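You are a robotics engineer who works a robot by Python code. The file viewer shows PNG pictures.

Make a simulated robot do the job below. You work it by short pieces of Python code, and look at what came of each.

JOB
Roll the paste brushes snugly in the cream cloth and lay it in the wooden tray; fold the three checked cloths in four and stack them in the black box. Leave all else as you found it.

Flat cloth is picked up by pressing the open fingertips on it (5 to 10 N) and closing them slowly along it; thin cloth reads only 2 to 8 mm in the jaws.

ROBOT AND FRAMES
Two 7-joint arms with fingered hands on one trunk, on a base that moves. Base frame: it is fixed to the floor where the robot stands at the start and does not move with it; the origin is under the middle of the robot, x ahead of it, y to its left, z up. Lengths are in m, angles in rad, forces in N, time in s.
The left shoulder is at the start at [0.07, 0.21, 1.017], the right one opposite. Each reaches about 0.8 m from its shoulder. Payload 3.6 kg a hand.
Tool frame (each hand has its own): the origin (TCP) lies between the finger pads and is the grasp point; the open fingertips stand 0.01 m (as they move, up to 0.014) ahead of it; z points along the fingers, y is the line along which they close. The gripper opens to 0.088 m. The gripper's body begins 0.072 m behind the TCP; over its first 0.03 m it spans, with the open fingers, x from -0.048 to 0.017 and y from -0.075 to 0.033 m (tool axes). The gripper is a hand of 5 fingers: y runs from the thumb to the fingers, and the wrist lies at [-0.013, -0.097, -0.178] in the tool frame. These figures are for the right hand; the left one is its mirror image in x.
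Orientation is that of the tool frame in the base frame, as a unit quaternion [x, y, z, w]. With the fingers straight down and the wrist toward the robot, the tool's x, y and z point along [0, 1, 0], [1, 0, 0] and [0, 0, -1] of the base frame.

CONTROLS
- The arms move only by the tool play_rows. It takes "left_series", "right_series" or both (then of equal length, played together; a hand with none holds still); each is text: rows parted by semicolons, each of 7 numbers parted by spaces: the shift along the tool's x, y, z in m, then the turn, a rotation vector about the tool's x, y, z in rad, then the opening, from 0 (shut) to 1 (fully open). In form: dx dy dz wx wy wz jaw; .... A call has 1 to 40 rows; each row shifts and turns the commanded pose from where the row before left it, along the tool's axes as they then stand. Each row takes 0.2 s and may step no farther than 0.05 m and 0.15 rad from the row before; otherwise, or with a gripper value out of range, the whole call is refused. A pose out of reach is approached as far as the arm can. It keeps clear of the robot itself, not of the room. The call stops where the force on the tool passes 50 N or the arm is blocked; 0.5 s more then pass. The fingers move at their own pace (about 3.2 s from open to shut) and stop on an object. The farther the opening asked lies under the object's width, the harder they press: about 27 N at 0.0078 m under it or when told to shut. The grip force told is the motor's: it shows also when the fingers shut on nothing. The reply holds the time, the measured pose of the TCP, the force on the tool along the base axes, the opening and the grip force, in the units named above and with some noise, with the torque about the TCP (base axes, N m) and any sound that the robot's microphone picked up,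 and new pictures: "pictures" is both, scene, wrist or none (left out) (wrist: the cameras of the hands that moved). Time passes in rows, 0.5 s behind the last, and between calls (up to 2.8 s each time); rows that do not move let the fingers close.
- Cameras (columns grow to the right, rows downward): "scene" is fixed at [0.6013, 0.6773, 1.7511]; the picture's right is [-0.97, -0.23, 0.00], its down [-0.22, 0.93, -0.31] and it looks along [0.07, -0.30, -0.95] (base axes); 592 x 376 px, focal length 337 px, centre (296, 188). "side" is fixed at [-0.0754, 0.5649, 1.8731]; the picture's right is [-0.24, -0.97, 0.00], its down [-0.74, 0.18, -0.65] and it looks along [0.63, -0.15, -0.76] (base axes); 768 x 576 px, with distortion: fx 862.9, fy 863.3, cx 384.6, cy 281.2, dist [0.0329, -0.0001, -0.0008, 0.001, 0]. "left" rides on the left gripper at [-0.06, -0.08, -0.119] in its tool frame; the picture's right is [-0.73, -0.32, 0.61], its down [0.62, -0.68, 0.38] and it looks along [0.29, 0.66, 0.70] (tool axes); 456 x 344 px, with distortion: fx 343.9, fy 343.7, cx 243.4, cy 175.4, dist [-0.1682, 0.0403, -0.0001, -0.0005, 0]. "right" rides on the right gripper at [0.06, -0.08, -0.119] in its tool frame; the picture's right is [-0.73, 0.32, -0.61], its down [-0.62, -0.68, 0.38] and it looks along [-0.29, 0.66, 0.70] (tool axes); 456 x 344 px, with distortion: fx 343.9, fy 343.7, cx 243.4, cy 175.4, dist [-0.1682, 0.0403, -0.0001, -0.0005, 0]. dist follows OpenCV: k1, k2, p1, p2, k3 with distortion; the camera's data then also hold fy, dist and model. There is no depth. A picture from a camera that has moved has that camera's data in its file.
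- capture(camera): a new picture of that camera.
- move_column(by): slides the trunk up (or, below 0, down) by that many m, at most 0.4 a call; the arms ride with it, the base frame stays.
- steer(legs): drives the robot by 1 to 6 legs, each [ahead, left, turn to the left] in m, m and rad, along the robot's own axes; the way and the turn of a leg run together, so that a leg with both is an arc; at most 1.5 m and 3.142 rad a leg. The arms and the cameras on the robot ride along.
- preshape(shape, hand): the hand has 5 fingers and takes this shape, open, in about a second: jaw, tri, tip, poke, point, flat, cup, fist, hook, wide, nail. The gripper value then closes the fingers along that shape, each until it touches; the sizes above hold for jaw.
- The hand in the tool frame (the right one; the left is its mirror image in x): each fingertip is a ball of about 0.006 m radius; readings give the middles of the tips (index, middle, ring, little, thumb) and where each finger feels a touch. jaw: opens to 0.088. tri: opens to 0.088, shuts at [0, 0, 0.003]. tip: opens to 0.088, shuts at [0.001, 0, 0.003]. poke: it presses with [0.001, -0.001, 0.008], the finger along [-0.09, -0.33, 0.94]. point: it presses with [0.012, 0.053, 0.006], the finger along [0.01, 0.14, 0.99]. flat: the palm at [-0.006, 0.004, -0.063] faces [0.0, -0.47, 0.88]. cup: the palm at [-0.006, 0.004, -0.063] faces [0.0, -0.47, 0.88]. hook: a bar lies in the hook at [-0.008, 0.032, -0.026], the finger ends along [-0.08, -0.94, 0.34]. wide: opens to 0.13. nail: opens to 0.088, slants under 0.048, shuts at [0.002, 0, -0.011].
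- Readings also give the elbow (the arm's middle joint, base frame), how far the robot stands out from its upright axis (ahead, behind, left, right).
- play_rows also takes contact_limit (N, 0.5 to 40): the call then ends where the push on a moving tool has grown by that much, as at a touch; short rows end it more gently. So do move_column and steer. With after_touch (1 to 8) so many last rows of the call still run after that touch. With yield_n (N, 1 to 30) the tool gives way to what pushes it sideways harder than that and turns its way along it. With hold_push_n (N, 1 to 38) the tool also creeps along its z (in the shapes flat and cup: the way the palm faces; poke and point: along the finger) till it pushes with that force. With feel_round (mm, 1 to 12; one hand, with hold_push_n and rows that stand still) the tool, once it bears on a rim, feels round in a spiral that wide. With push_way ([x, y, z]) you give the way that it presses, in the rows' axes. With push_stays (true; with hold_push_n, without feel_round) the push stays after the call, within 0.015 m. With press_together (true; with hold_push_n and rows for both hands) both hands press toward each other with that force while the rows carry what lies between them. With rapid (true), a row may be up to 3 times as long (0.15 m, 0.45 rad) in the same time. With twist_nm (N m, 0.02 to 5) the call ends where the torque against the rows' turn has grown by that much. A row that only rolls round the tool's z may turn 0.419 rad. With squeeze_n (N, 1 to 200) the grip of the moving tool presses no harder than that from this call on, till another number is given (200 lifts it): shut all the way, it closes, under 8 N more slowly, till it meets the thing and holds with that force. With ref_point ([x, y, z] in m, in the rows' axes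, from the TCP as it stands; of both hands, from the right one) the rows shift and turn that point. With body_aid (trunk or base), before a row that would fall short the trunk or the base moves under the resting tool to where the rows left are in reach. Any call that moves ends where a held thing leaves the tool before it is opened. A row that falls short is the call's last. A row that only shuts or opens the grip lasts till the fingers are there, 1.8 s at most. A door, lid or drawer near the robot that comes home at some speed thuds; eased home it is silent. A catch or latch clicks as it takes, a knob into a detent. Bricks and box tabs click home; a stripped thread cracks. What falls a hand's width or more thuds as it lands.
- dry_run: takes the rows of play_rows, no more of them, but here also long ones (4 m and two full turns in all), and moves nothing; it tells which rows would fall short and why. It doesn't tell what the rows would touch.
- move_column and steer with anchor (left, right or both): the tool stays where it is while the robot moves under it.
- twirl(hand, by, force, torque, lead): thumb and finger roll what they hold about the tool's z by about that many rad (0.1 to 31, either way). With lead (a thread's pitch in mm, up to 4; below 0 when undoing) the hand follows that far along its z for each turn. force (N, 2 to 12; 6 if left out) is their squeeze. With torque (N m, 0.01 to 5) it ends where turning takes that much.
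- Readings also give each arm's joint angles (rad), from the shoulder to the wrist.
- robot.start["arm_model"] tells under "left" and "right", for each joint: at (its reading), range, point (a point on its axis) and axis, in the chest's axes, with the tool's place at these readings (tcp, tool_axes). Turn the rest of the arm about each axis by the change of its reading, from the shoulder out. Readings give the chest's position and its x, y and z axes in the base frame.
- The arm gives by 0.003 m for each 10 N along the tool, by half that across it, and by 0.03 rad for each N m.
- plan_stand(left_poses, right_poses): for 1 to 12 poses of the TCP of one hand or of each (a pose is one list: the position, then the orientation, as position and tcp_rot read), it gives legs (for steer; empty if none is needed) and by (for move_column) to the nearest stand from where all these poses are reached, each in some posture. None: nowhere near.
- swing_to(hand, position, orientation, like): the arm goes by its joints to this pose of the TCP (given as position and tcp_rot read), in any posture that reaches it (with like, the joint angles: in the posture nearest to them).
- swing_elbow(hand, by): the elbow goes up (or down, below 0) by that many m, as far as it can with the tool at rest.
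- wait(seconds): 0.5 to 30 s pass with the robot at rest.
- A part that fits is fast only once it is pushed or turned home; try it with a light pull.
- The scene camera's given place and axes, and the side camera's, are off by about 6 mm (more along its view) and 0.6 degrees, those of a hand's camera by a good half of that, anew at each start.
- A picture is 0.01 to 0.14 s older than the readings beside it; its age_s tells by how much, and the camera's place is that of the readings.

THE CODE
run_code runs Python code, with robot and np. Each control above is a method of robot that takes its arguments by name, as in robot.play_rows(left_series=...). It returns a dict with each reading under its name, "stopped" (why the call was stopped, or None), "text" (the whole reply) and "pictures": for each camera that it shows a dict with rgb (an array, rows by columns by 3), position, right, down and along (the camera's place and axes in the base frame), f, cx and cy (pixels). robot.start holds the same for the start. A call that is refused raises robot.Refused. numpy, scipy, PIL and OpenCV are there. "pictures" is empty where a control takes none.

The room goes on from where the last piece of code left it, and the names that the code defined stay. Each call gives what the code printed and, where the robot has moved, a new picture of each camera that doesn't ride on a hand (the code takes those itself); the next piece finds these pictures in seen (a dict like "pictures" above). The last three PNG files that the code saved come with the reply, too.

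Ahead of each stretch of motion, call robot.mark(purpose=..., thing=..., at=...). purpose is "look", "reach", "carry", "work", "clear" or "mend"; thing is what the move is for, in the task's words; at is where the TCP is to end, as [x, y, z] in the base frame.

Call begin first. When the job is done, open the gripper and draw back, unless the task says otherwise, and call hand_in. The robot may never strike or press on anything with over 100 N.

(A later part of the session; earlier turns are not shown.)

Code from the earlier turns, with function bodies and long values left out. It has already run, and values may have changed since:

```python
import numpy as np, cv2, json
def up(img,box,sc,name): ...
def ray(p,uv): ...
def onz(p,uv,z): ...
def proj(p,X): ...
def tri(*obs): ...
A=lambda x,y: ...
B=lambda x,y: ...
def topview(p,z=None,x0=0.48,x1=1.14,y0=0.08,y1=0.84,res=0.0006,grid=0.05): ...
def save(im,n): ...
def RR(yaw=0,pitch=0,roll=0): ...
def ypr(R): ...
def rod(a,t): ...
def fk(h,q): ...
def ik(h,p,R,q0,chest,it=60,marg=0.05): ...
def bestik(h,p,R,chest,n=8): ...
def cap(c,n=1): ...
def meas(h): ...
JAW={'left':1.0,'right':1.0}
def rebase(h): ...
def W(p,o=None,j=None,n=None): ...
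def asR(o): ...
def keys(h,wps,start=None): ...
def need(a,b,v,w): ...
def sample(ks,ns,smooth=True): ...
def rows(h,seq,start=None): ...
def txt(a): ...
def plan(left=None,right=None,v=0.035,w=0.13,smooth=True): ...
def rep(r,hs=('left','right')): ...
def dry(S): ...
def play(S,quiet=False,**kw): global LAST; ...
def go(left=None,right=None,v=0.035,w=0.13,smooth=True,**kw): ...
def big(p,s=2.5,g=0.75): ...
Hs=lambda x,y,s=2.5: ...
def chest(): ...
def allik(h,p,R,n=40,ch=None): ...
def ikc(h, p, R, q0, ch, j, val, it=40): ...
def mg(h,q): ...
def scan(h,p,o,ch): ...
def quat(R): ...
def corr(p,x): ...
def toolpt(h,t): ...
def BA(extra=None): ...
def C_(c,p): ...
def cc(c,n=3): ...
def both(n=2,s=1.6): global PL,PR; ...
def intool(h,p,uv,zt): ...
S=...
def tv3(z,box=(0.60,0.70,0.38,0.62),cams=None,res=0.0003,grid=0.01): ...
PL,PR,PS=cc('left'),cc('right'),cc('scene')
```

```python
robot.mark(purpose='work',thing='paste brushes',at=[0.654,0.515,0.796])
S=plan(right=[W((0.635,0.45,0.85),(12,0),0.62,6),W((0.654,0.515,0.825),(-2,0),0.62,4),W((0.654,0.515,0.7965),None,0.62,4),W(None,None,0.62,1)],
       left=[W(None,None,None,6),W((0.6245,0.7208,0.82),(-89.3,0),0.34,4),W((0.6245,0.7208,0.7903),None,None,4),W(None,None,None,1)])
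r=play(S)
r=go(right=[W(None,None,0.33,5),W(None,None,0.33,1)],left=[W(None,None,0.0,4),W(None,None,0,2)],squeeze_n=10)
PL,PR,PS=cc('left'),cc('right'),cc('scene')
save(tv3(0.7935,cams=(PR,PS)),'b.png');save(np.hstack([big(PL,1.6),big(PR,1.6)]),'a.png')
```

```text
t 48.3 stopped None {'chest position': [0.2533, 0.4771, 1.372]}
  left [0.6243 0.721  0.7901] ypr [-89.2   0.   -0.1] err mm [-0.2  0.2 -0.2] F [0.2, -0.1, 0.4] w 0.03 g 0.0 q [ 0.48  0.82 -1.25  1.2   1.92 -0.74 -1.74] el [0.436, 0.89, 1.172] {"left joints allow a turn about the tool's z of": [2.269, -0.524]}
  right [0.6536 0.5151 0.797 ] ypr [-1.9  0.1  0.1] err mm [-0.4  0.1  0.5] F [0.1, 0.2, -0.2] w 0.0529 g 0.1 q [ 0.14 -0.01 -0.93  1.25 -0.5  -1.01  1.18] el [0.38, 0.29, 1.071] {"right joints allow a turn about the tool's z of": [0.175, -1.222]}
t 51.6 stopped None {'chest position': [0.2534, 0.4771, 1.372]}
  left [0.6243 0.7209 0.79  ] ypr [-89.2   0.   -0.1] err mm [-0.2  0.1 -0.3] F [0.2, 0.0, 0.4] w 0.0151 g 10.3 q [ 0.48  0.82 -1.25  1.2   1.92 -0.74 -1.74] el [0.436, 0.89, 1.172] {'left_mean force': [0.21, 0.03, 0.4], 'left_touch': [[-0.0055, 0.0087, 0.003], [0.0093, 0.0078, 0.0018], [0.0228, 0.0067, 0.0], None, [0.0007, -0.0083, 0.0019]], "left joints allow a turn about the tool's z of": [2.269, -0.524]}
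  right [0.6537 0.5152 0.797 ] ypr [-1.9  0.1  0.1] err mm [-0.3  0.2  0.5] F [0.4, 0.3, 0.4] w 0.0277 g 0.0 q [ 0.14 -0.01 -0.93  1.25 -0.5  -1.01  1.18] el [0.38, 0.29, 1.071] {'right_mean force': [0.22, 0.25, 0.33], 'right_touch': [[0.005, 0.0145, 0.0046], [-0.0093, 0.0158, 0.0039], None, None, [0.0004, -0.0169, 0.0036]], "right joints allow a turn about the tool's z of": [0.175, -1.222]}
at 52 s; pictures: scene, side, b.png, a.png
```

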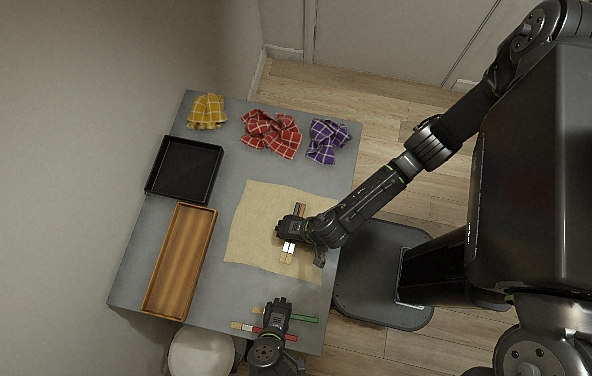

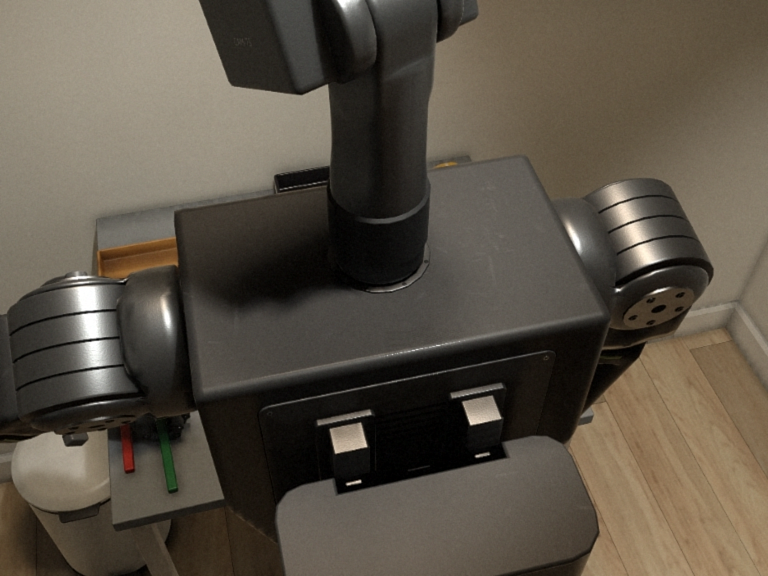

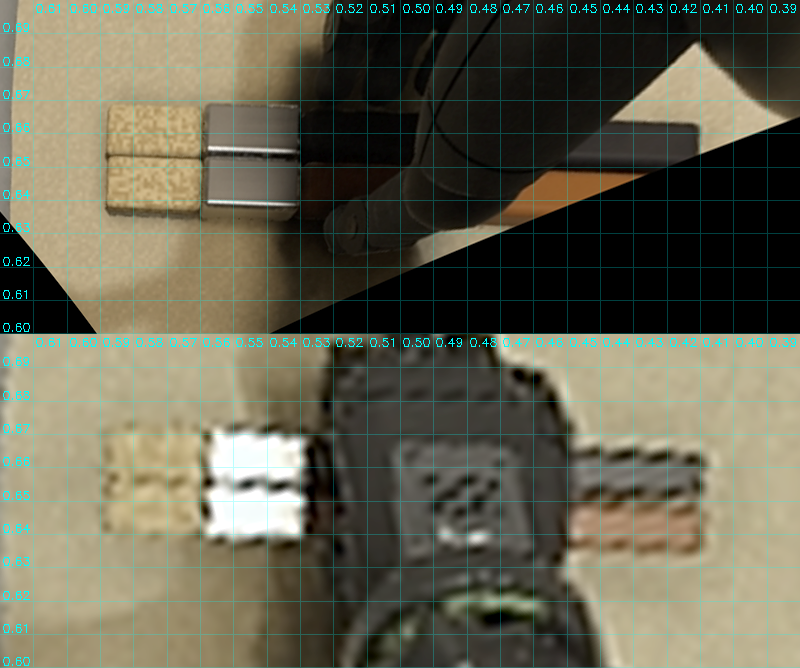

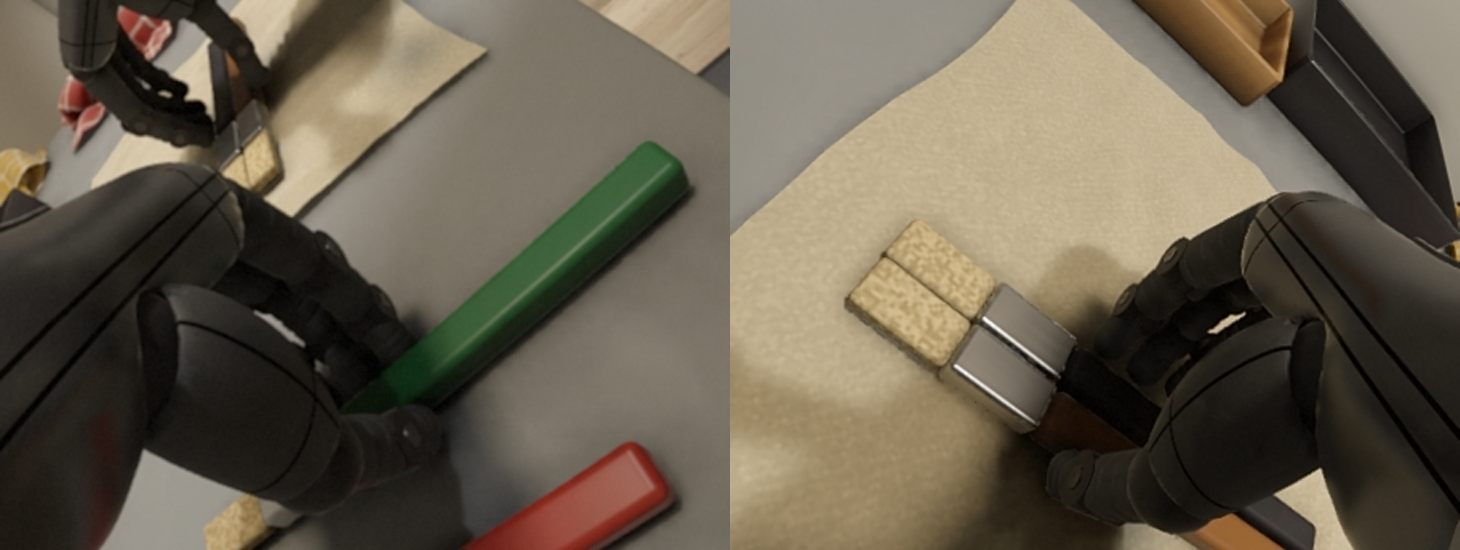

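```python
robot.mark(purpose='carry',thing='paste brushes',at=[0.644,0.498,0.82])
S=plan(right=[W(None,None,0.42,2),W((0.654,0.512,0.83),None,0.42,3),W((0.62,0.39,0.87),(25,0),0.45,5),W((0.60,0.31,0.87),(50,0),0.45,4),W(None,None,None,4)],
       left=[W((0.6245,0.7208,0.80),None,None,2),W((0.6245,0.715,0.845),(-85,0),None,3),W((0.635,0.66,0.86),(-55,0),None,5),W((0.642,0.55,0.845),(-26,0),None,4),W((0.644,0.498,0.820),(-5,0),None,4)])
r=play(S)
PL,PR,PS=cc('left'),cc('right'),cc('scene')
save(np.hstack([tv3(0.7935),tv3(0.8203)]),'b.png');save(np.hstack([big(PL,1.6),big(PR,1.6)]),'a.png')
```

```text
t 54.3 stopped stopped in row 10 (left hand): the held thing left the tool; the commanded pose is now the measured one {'chest position': [0.2533, 0.4764, 1.3721], 'stopped in row 10 (left hand)': 'the held thing left the tool; the commanded pose is now the measured one'}
  left [0.6339 0.6632 0.8596] ypr [-56.4   0.1  -0.3] err mm [-10.1 165.2  39.6] F [-0.1, 0.5, 0.2] w 0.0 g 7.9 q [ 0.49  0.98 -1.32  1.73  0.99 -0.4  -0.22] el [0.421, 0.923, 1.204] {"left joints allow a turn about the tool's z of": [0.0, -2.094]}
  right [0.6216 0.3952 0.8704] ypr [23.9 -0.1  0.3] err mm [21.6 85.2  0.4] F [0.8, 0.6, -0.3] w 0.0386 g 0.0 q [ 0.1   0.59 -0.96  1.89  0.02 -0.92  0.7 ] el [0.363, 0.114, 1.107] {"right joints allow a turn about the tool's z of": [1.222, -4.189]}
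at 54 s; pictures: scene, side, b.png, a.png
```

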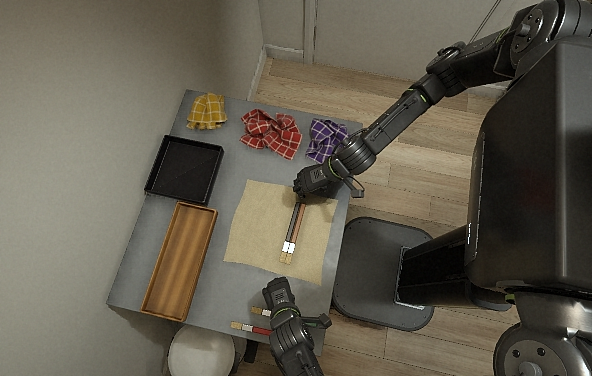

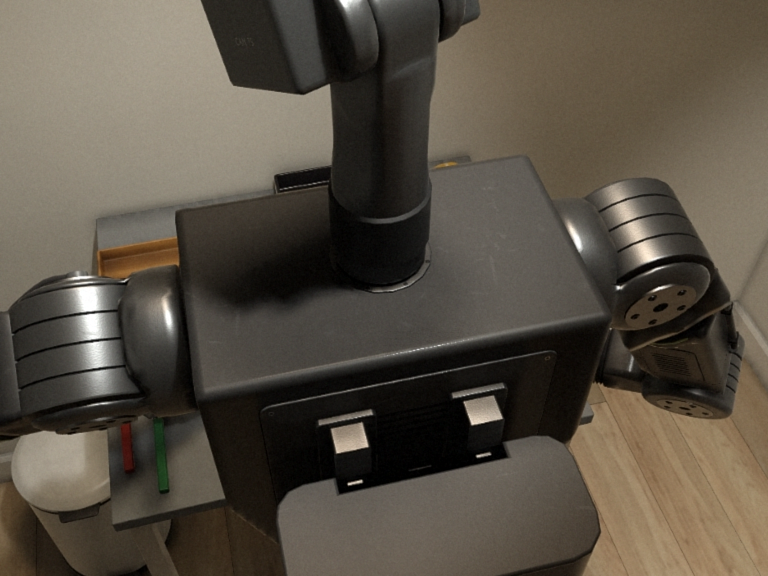

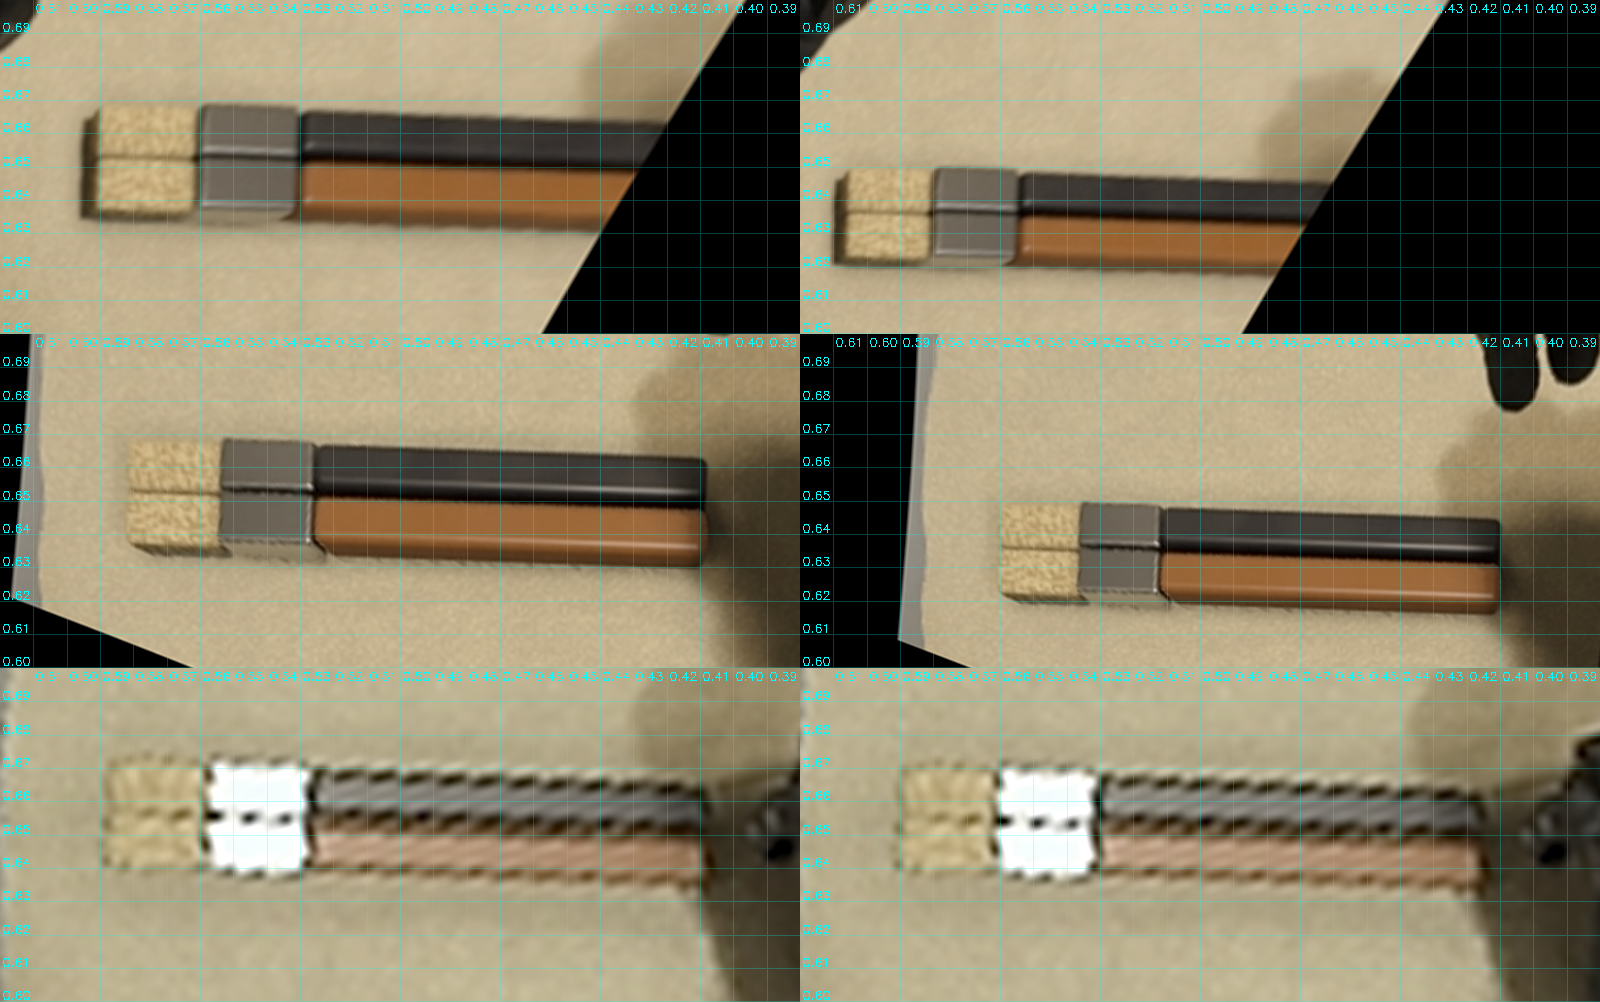

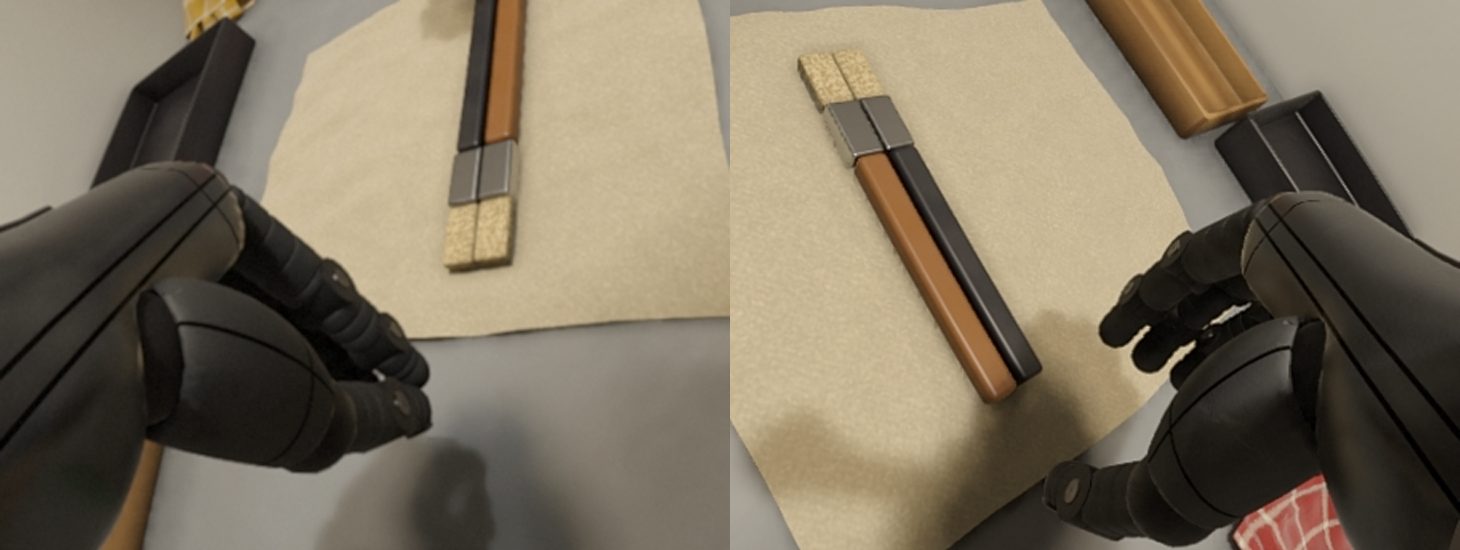

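```python
robot.mark(purpose='mend',thing='paste brushes',at=[0.624,0.724,0.82])
JAW['left']=0.0
r=go(left=[W((0.624,0.724,0.825),(-91,0),0.36,7)],right=[W((0.60,0.31,0.87),(50,0),0.45,7)])
PL=cc('left');SD=cc('side');PS=cc('scene')
save(np.hstack([topview(p,0.7895,0.52,0.76,0.68,0.80,0.0003,0.01) for p in(PL,SD,PS)]),'c.png');save(big(PL),'a.png')
```

```text
t 56.4 stopped None {'chest position': [0.2533, 0.4755, 1.3721]}
  left [0.6241 0.7229 0.8259] ypr [-91.1   0.    0.3] err mm [ 0.1 -1.1  0.9] F [-0.2, 0.1, 0.0] w 0.029 g 0.0 q [ 0.55  0.92 -1.33  1.36  1.93 -0.73 -1.67] el [0.438, 0.912, 1.199] {"left joints allow a turn about the tool's z of": [2.793, -0.524]}
  right [0.6006 0.3089 0.8707] ypr [50.  0.  0.] err mm [ 0.6 -1.1  0.7] F [0.4, 0.7, -0.5] w 0.0386 g 0.0 q [ 0.31  0.98 -1.19  1.9   0.55 -0.5   0.21] el [0.388, 0.025, 1.191] {"right joints allow a turn about the tool's z of": [1.92, -0.349]}
at 56 s; pictures: scene, side, c.png, a.png
```

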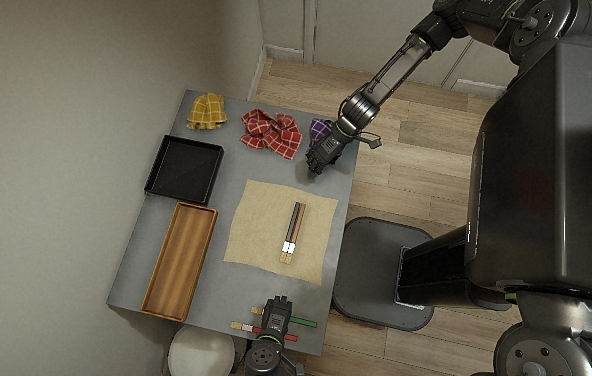

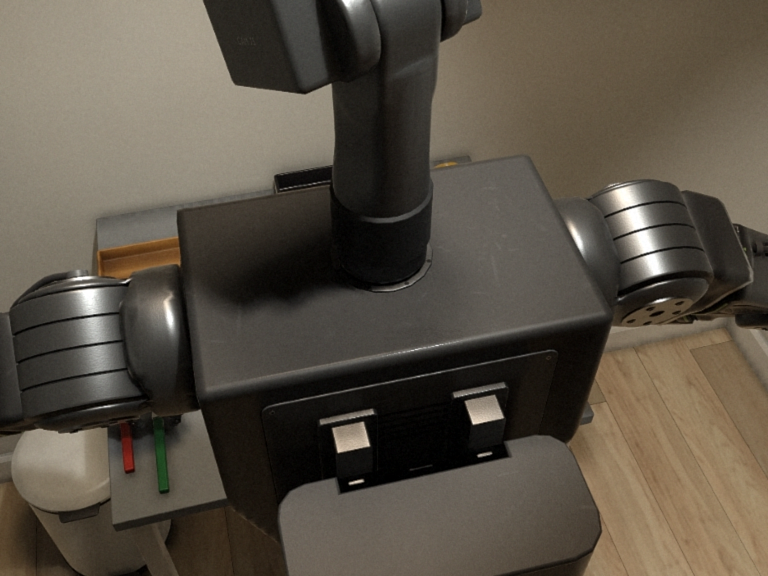

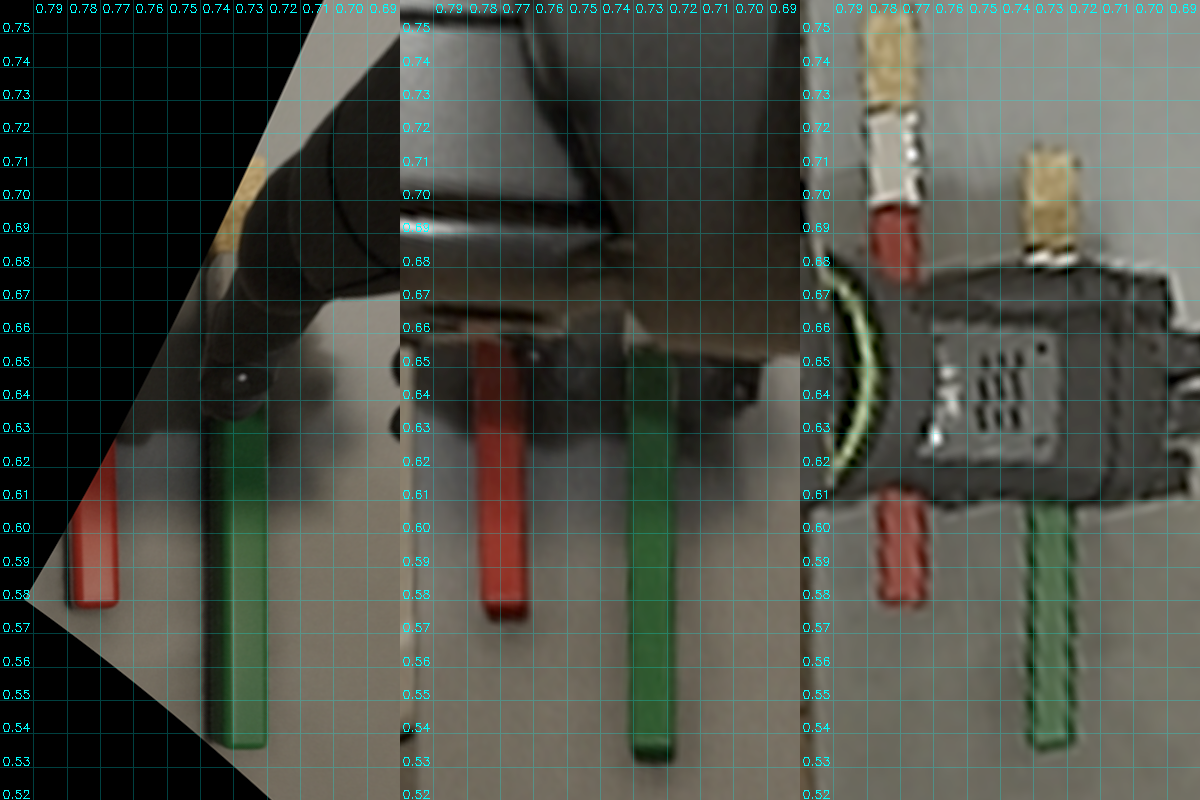

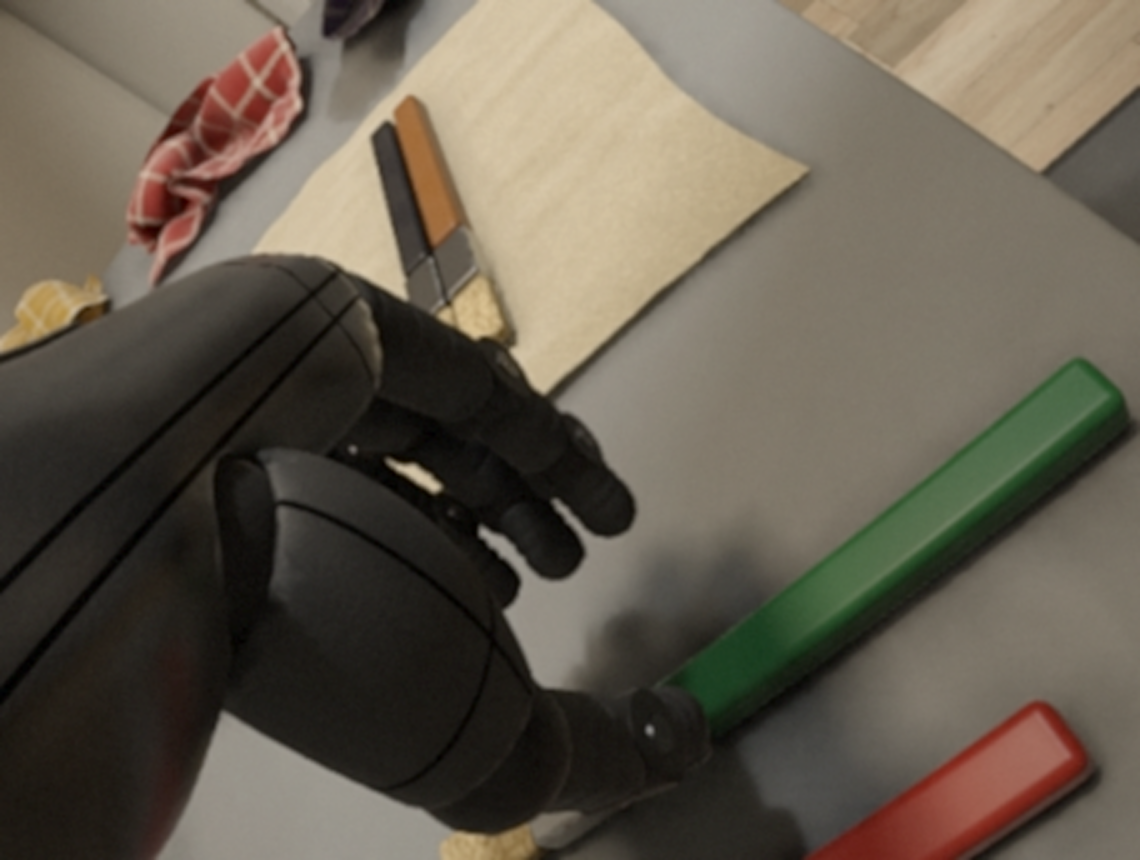

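```python
robot.mark(purpose='mend',thing='paste brushes',at=[0.626,0.726,0.789])
r=go(left=[W((0.626,0.726,0.80),(-93,-3),0.32,3),W((0.626,0.726,0.7888),None,None,4),W(None,None,None,1)])
r=go(left=[W(None,None,0.0,1),W(None,None,0,3)],squeeze_n=7);print(r['left_fingertips'])
robot.mark(purpose='carry',thing='paste brushes',at=[0.644,0.498,0.82])
r=go(left=[W((0.626,0.726,0.815),None,None,4)]);print(r['left_fingertips'])
PL=cc('left');save(big(PL),'a.png')
```

```text
t 58.1 stopped None {'chest position': [0.2528, 0.4751, 1.3722]}
  left [0.6257 0.725  0.791 ] ypr [-92.9  -2.8   0.1] err mm [-0.3 -1.   2.2] F [0.1, 0.3, 3.9] w 0.0273 g 0.0 q [ 0.5   0.8  -1.25  1.12  2.04 -0.82 -1.91] el [0.442, 0.885, 1.171] {'left_touch': [None, None, None, None, [-0.0039, -0.0242, 0.0095]], "left joints allow a turn about the tool's z of": [2.094, -1.571]}
t 59.9 stopped None {'chest position': [0.253, 0.4754, 1.3721]}
  left [0.6263 0.7257 0.7909] ypr [-92.9  -2.8   0.1] err mm [ 0.3 -0.3  2.1] F [0.4, 1.4, 4.6] w 0.0097 g 7.1 q [ 0.5   0.8  -1.26  1.12  2.03 -0.82 -1.91] el [0.443, 0.885, 1.171] {'left_mean force': [0.05, 1.31, 5.05], 'left_touch': [[-0.0047, 0.0066, 0.0027], [0.0093, 0.004, 0.0037], [0.0239, 0.0019, 0.0012], None, [-0.0017, -0.0134, 0.0059]], "left joints allow a turn about the tool's z of": [2.094, -1.571]}
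[[-0.0053, 0.0084, 0.0029], [0.0087, 0.0084, 0.0032], [0.0247, 0.0061, 0.0013], [0.0355, 0.0047, -0.0101], [-0.0002, -0.0153, 0.0031]]
t 61.9 stopped None {'chest position': [0.2534, 0.4755, 1.3717]}
  left [0.6257 0.7265 0.815 ] ypr [-92.9  -2.9   0.1] err mm [-0.3  0.5  0. ] F [0.1, -0.1, -0.5] w 0.0082 g 6.0 q [ 0.54  0.88 -1.3   1.24  2.04 -0.8  -1.83] el [0.441, 0.903, 1.189] {'left_touch': [[-0.0053, 0.0056, 0.0047], [0.009, 0.0045, 0.0029], [0.0233, 0.0032, 0.0001], None, [0.0012, -0.011, 0.0025]], "left joints allow a turn about the tool's z of": [2.269, -0.698]}
[[-0.0047, 0.0096, 0.0044], [0.0104, 0.0092, 0.0041], [0.0231, 0.0071, 0.0007], [0.0355, 0.0047, -0.0101], [0.0, -0.0156, 0.003]]
at 62 s; pictures: scene, side, a.png
```

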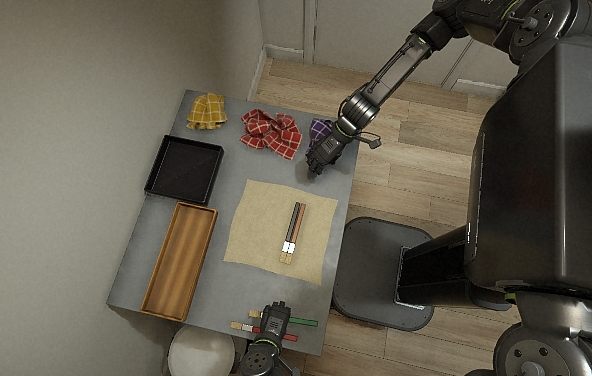

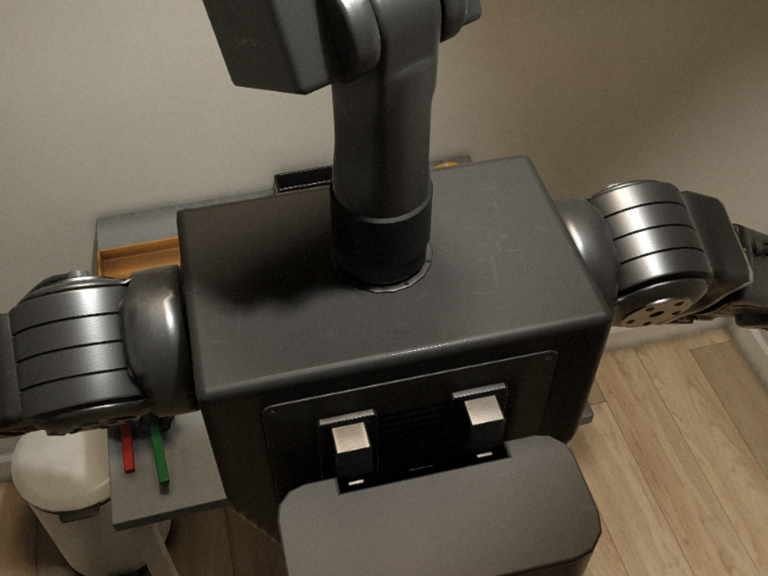

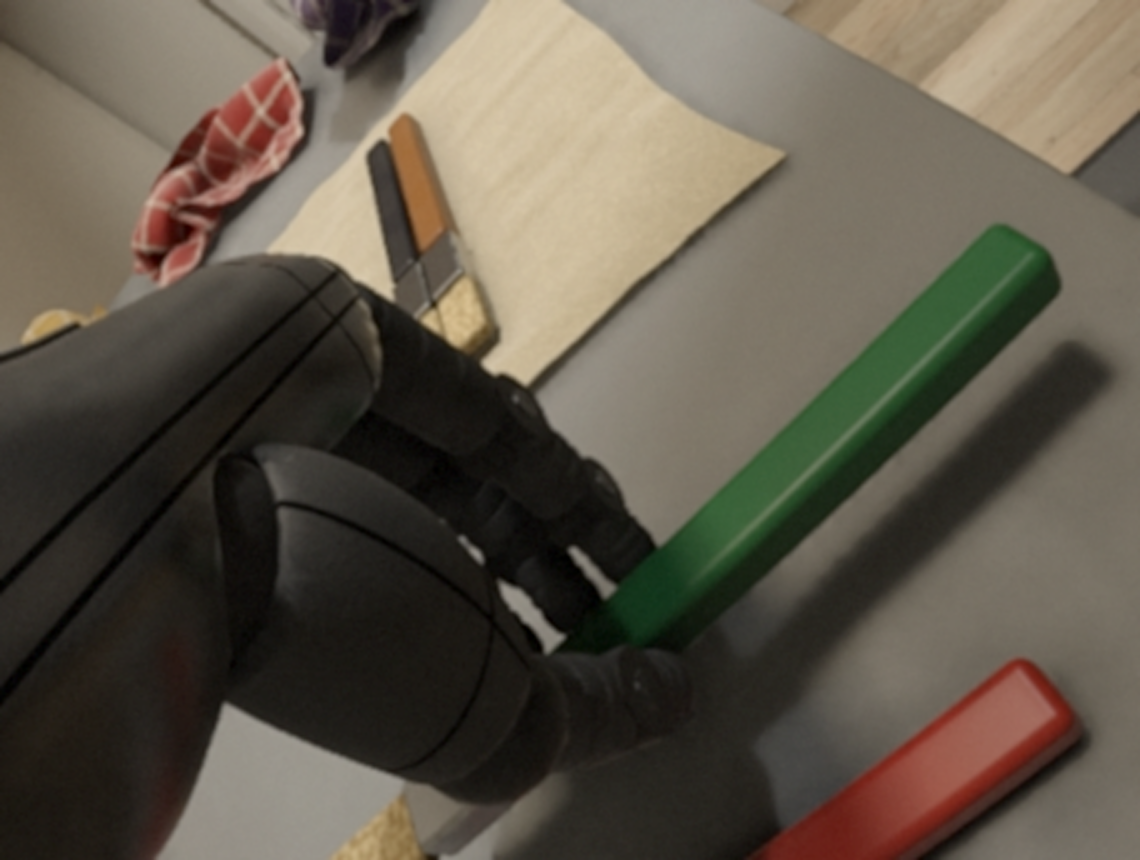

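```python
r=go(left=[W((0.632,0.68,0.84),(-70,-3),None,4),W((0.644,0.56,0.838),(-28,-2),None,6),W((0.647,0.499,0.818),(-7,-2),None,4)])
PL,PR,PS=cc('left'),cc('right'),cc('scene')
save(np.hstack([tv3(0.7925),tv3(0.817)]),'b.png');save(np.hstack([big(PL,1.6),big(PR,1.6)]),'a.png')
```

```text
t 66.0 stopped None {'chest position': [0.2528, 0.4741, 1.372]}
  left [0.6463 0.4992 0.8176] ypr [-7.1 -2.  -0.1] err mm [-0.7  0.2 -0.4] F [-0.1, 0.3, 0.1] w 0.0063 g 7.2 q [-0.04  0.15 -0.73  1.55 -0.39 -0.89  0.81] el [0.331, 0.712, 1.065] {'left_touch': [[-0.005, 0.0054, 0.0033], [0.0089, 0.0038, 0.0043], [0.0227, 0.0041, -0.0005], None, [0.0001, -0.0111, 0.003]], "left joints allow a turn about the tool's z of": [3.84, -0.524]}
at 66 s; pictures: scene, side, b.png, a.png
```

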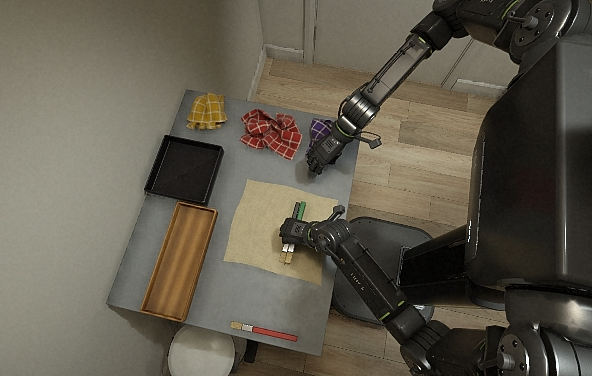

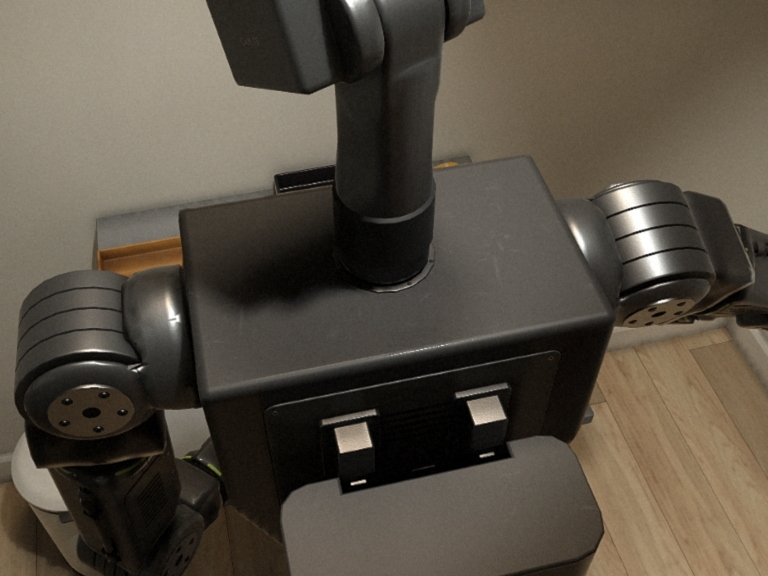

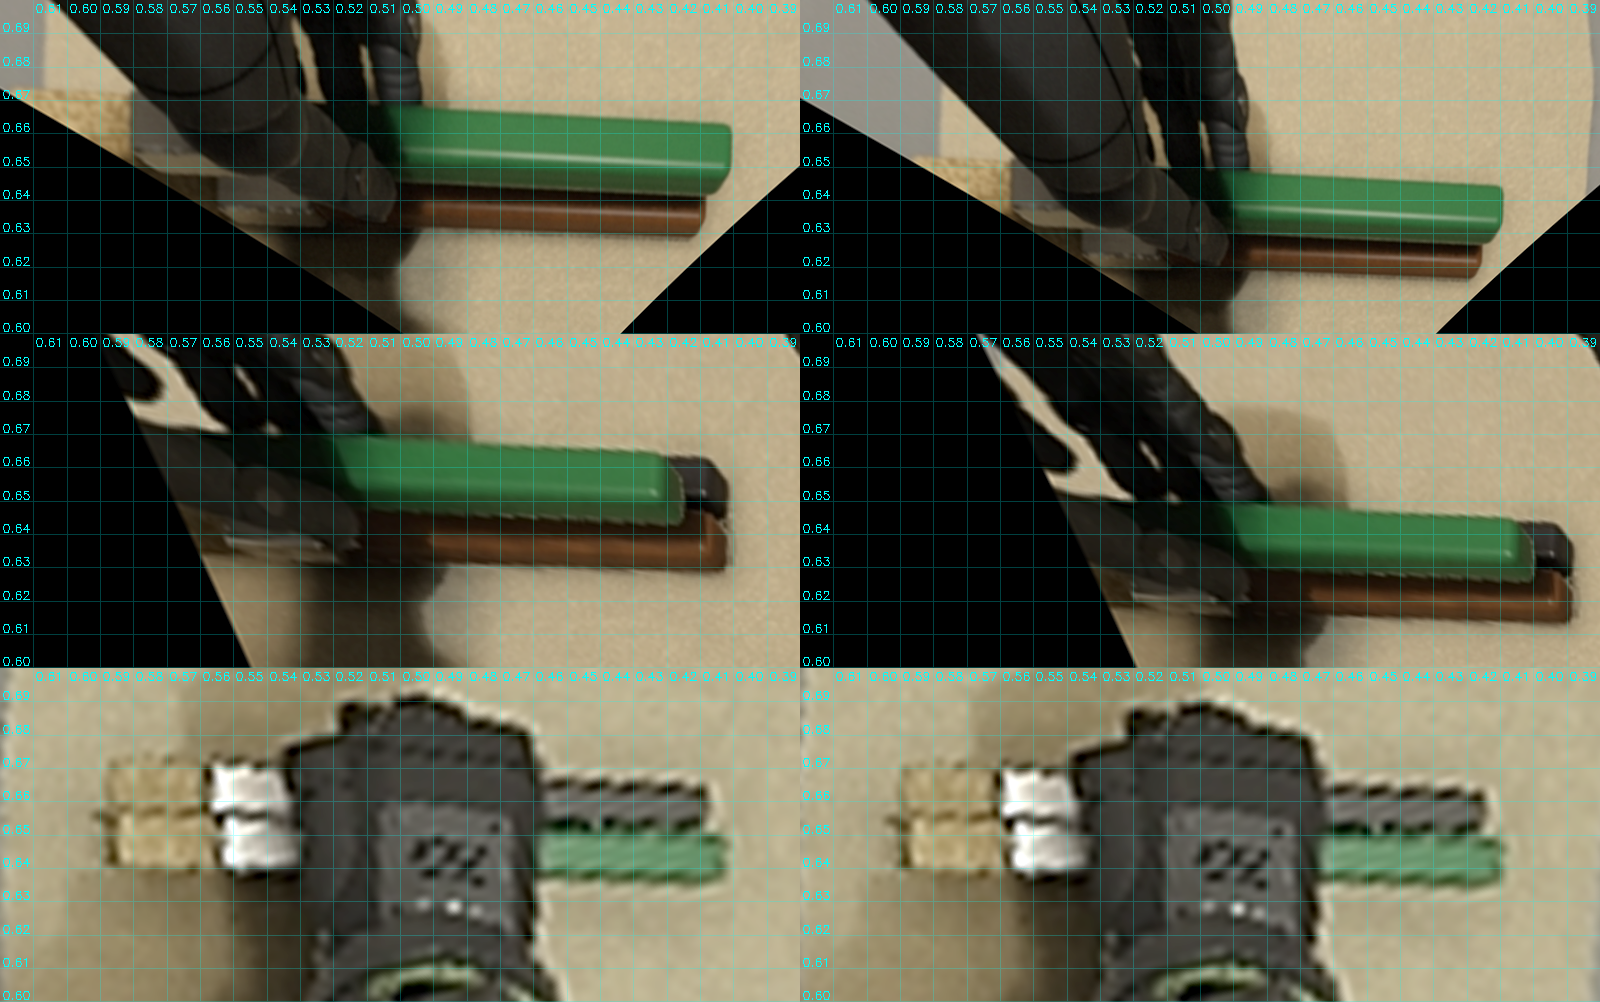

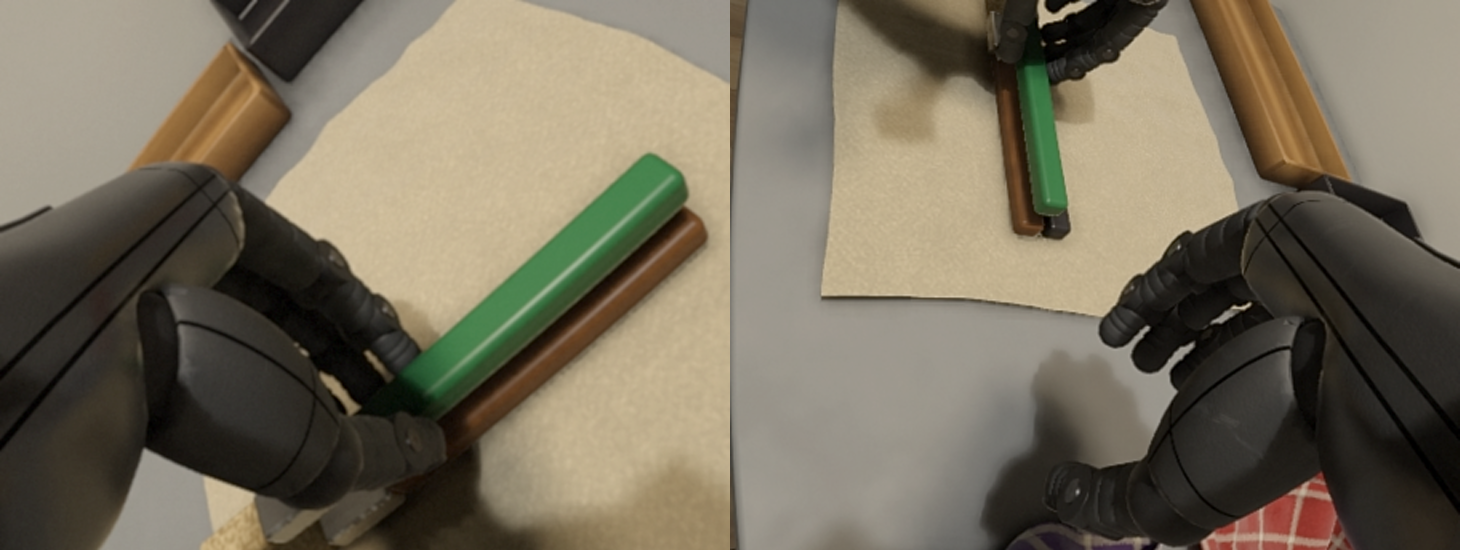

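```python
robot.mark(purpose='carry',thing='paste brushes',at=[0.648,0.499,0.8045])
r=go(left=[W((0.6483,0.499,0.8045),(-7,-2),None,4)])
JAW['left']=0.2
r=go(left=[W(None,None,0.25,1),W(None,None,0.25,1)])
robot.mark(purpose='reach',thing='paste brushes',at=[0.668,0.773,0.82])
r=go(left=[W((0.6483,0.499,0.835),None,None,3),W((0.655,0.64,0.86),(-45,-2),0.34,6),W((0.668,0.773,0.825),(-92,-2),None,7)])
PL,PR,PS=cc('left'),cc('right'),cc('scene')
save(tv3(0.802,cams=(PR,PS)),'b.png');save(np.hstack([big(PL,1.6),big(PR,1.6)]),'a.png')
save(topview(PL,0.7895,0.55,0.78,0.72,0.82,0.0003,0.01),'c.png')
```

```text
t 67.3 stopped None {'chest position': [0.2528, 0.474, 1.372]}
  left [0.6471 0.4998 0.8044] ypr [-6.9 -2.  -0.1] err mm [-1.2  0.8 -0.1] F [0.0, 0.1, 0.2] w 0.0061 g 7.2 q [-0.04  0.14 -0.72  1.49 -0.41 -0.84  0.83] el [0.333, 0.708, 1.065] {'left_touch': [[-0.005, 0.0063, 0.004], [0.0092, 0.0037, 0.0042], [0.0232, 0.0023, -0.0006], None, [0.0015, -0.0111, 0.0031]], "left joints allow a turn about the tool's z of": [1.222, -0.524]}
t 68.6 stopped None {'chest position': [0.2528, 0.474, 1.372]}
  left [0.6472 0.4997 0.8044] ypr [-7.1 -2.  -0.1] err mm [-1.1  0.7 -0.1] F [-0.2, 0.0, 0.3] w 0.0216 g 0.0 q [-0.04  0.14 -0.72  1.49 -0.41 -0.84  0.83] el [0.333, 0.708, 1.065] {'left_mean force': [-0.01, 0.07, 0.3], "left joints allow a turn about the tool's z of": [1.222, -0.524]}
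t 73.1 stopped None {'chest position': [0.2536, 0.4756, 1.3724]}
  left [0.6675 0.7733 0.8257] ypr [-92.2  -2.1   0.4] err mm [-0.5  0.3  0.7] F [-0.1, -0.3, -0.2] w 0.0286 g 0.1 q [ 0.57  0.83 -1.18  1.02  2.04 -0.98 -1.93] el [0.456, 0.892, 1.187] {"left joints allow a turn about the tool's z of": [1.745, -0.873]}
at 73 s; pictures: scene, side, b.png, a.png, c.png
```

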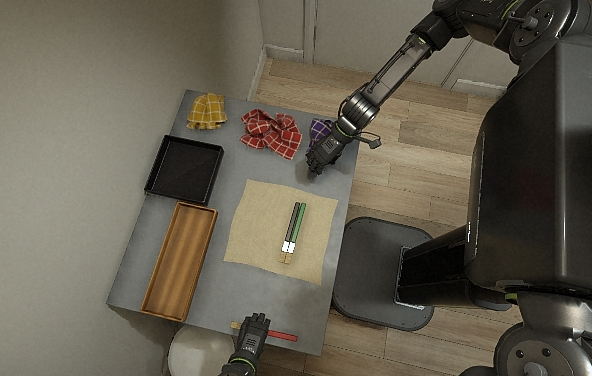

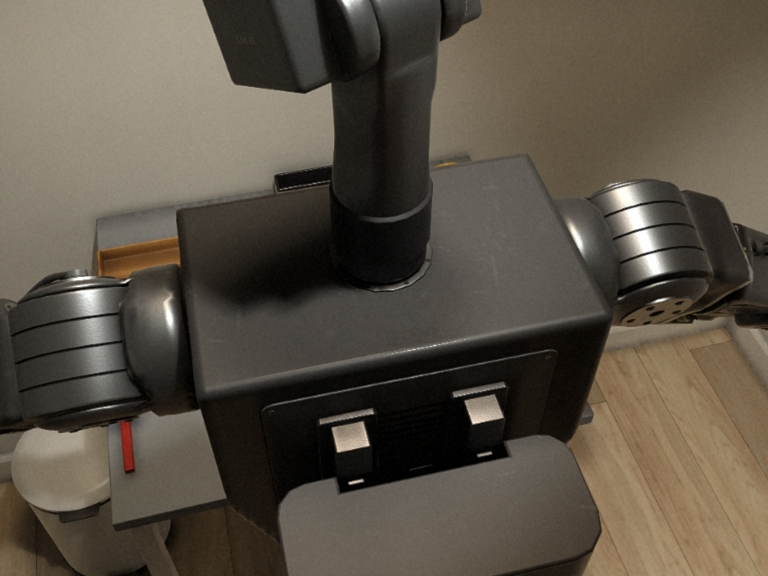

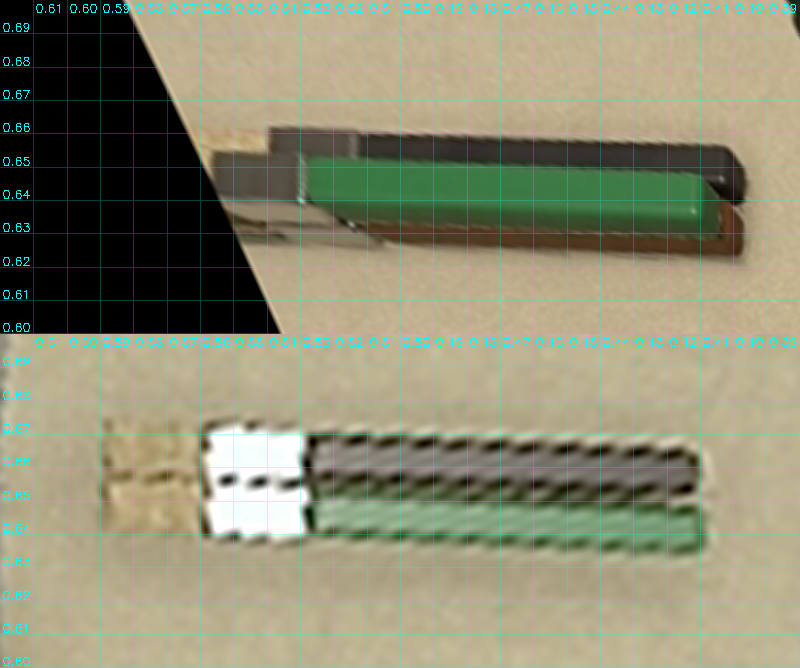

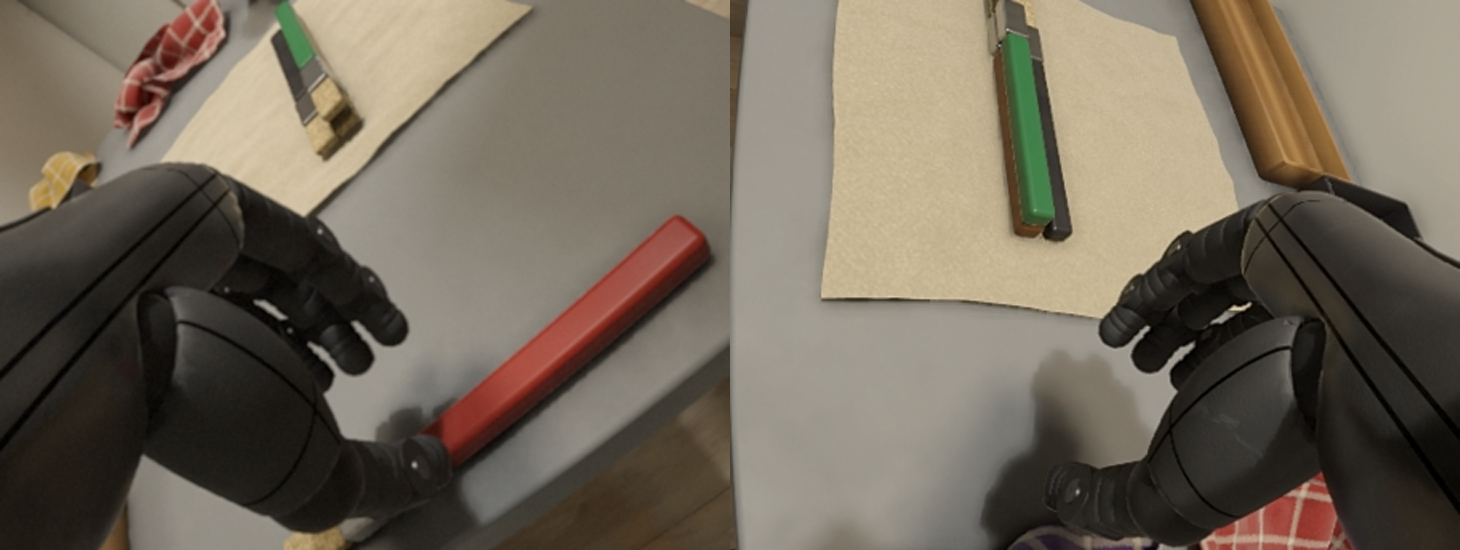

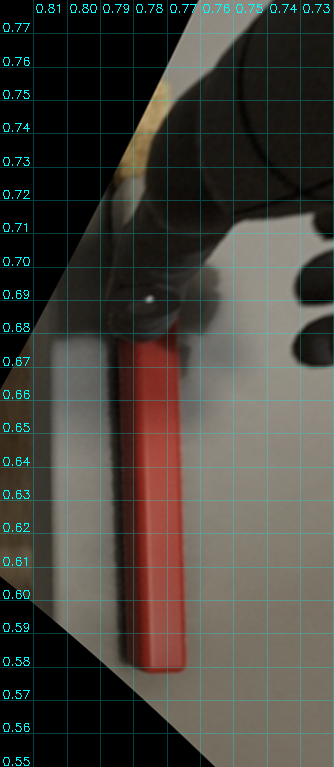

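```python
robot.mark(purpose='reach',thing='paste brushes',at=[0.668,0.772,0.789])
r=go(left=[W((0.668,0.772,0.80),(-92,-3),0.31,3),W((0.668,0.772,0.7892),None,None,4),W(None,None,None,1)])
r=go(left=[W(None,None,0.0,1),W(None,None,0,3)],squeeze_n=7);print(r['left_fingertips'])
robot.mark(purpose='carry',thing='paste brushes',at=[0.662,0.499,0.825])
r=go(left=[W((0.668,0.772,0.815),None,None,4),W((0.665,0.71,0.845),(-68,-2),None,4),W((0.662,0.57,0.845),(-28,0),None,6),W((0.662,0.499,0.826),(-7,3),None,4)]);print(r['left_fingertips'])
PL,PR,PS=cc('left'),cc('right'),cc('scene')
save(np.hstack([tv3(0.802),tv3(0.825)]),'b.png');save(np.hstack([big(PL,1.6),big(PR,1.6)]),'a.png')
```

```text
t 74.9 stopped None {'chest position': [0.2531, 0.4752, 1.3725]}
  left [0.6673 0.7723 0.7908] ypr [-92.1  -2.9   0.1] err mm [-0.7  0.3  1.6] F [0.0, 0.0, 3.6] w 0.0275 g 0.1 q [ 0.56  0.68 -1.14  0.76  2.06 -1.04 -2.09] el [0.469, 0.858, 1.164] {'left_touch': [None, None, None, None, [-0.0044, -0.0229, 0.0104]], "left joints allow a turn about the tool's z of": [0.524, -1.047]}
t 76.8 stopped None {'chest position': [0.2534, 0.4754, 1.3724]}
  left [0.6679 0.7725 0.7907] ypr [-92.2  -2.7   0.2] err mm [-0.1  0.5  1.5] F [0.7, 1.0, 4.0] w 0.0103 g 6.7 q [ 0.56  0.68 -1.14  0.76  2.06 -1.04 -2.09] el [0.469, 0.858, 1.164] {'left_mean force': [0.13, 0.92, 4.47], 'left_touch': [[-0.0059, 0.0066, 0.0033], [0.0086, 0.0039, 0.0026], [0.0228, 0.0024, 0.0017], None, [-0.0026, -0.0135, 0.0052]], "left joints allow a turn about the tool's z of": [0.524, -1.047]}
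[[-0.0045, 0.0097, 0.0034], [0.0102, 0.0083, 0.0033], [0.0231, 0.0056, 0.001], [0.0362, 0.0045, -0.0111], [-0.0008, -0.0159, 0.0029]]
t 81.9 stopped None {'chest position': [0.2531, 0.4742, 1.3723]}
  left [0.6609 0.4994 0.8257] ypr [-7.2  3.1  0.1] err mm [-1.1  0.4 -0.3] F [-0.3, 0.3, -0.3] w 0.0092 g 6.9 q [ 0.14  0.24 -0.89  1.53 -0.2  -1.03  0.89] el [0.382, 0.734, 1.074] {'left_touch': [[-0.0067, 0.0057, 0.003], [0.0084, 0.0045, 0.0033], [0.0221, 0.0012, -0.0002], None, [-0.0006, -0.0122, 0.0033]], "left joints allow a turn about the tool's z of": [2.618, -0.698]}
[[-0.005, 0.0086, 0.004], [0.009, 0.0075, 0.0035], [0.0225, 0.0049, 0.0], [0.0362, 0.0045, -0.0111], [-0.0008, -0.0159, 0.0029]]
at 82 s; pictures: scene, side, b.png, a.png
```

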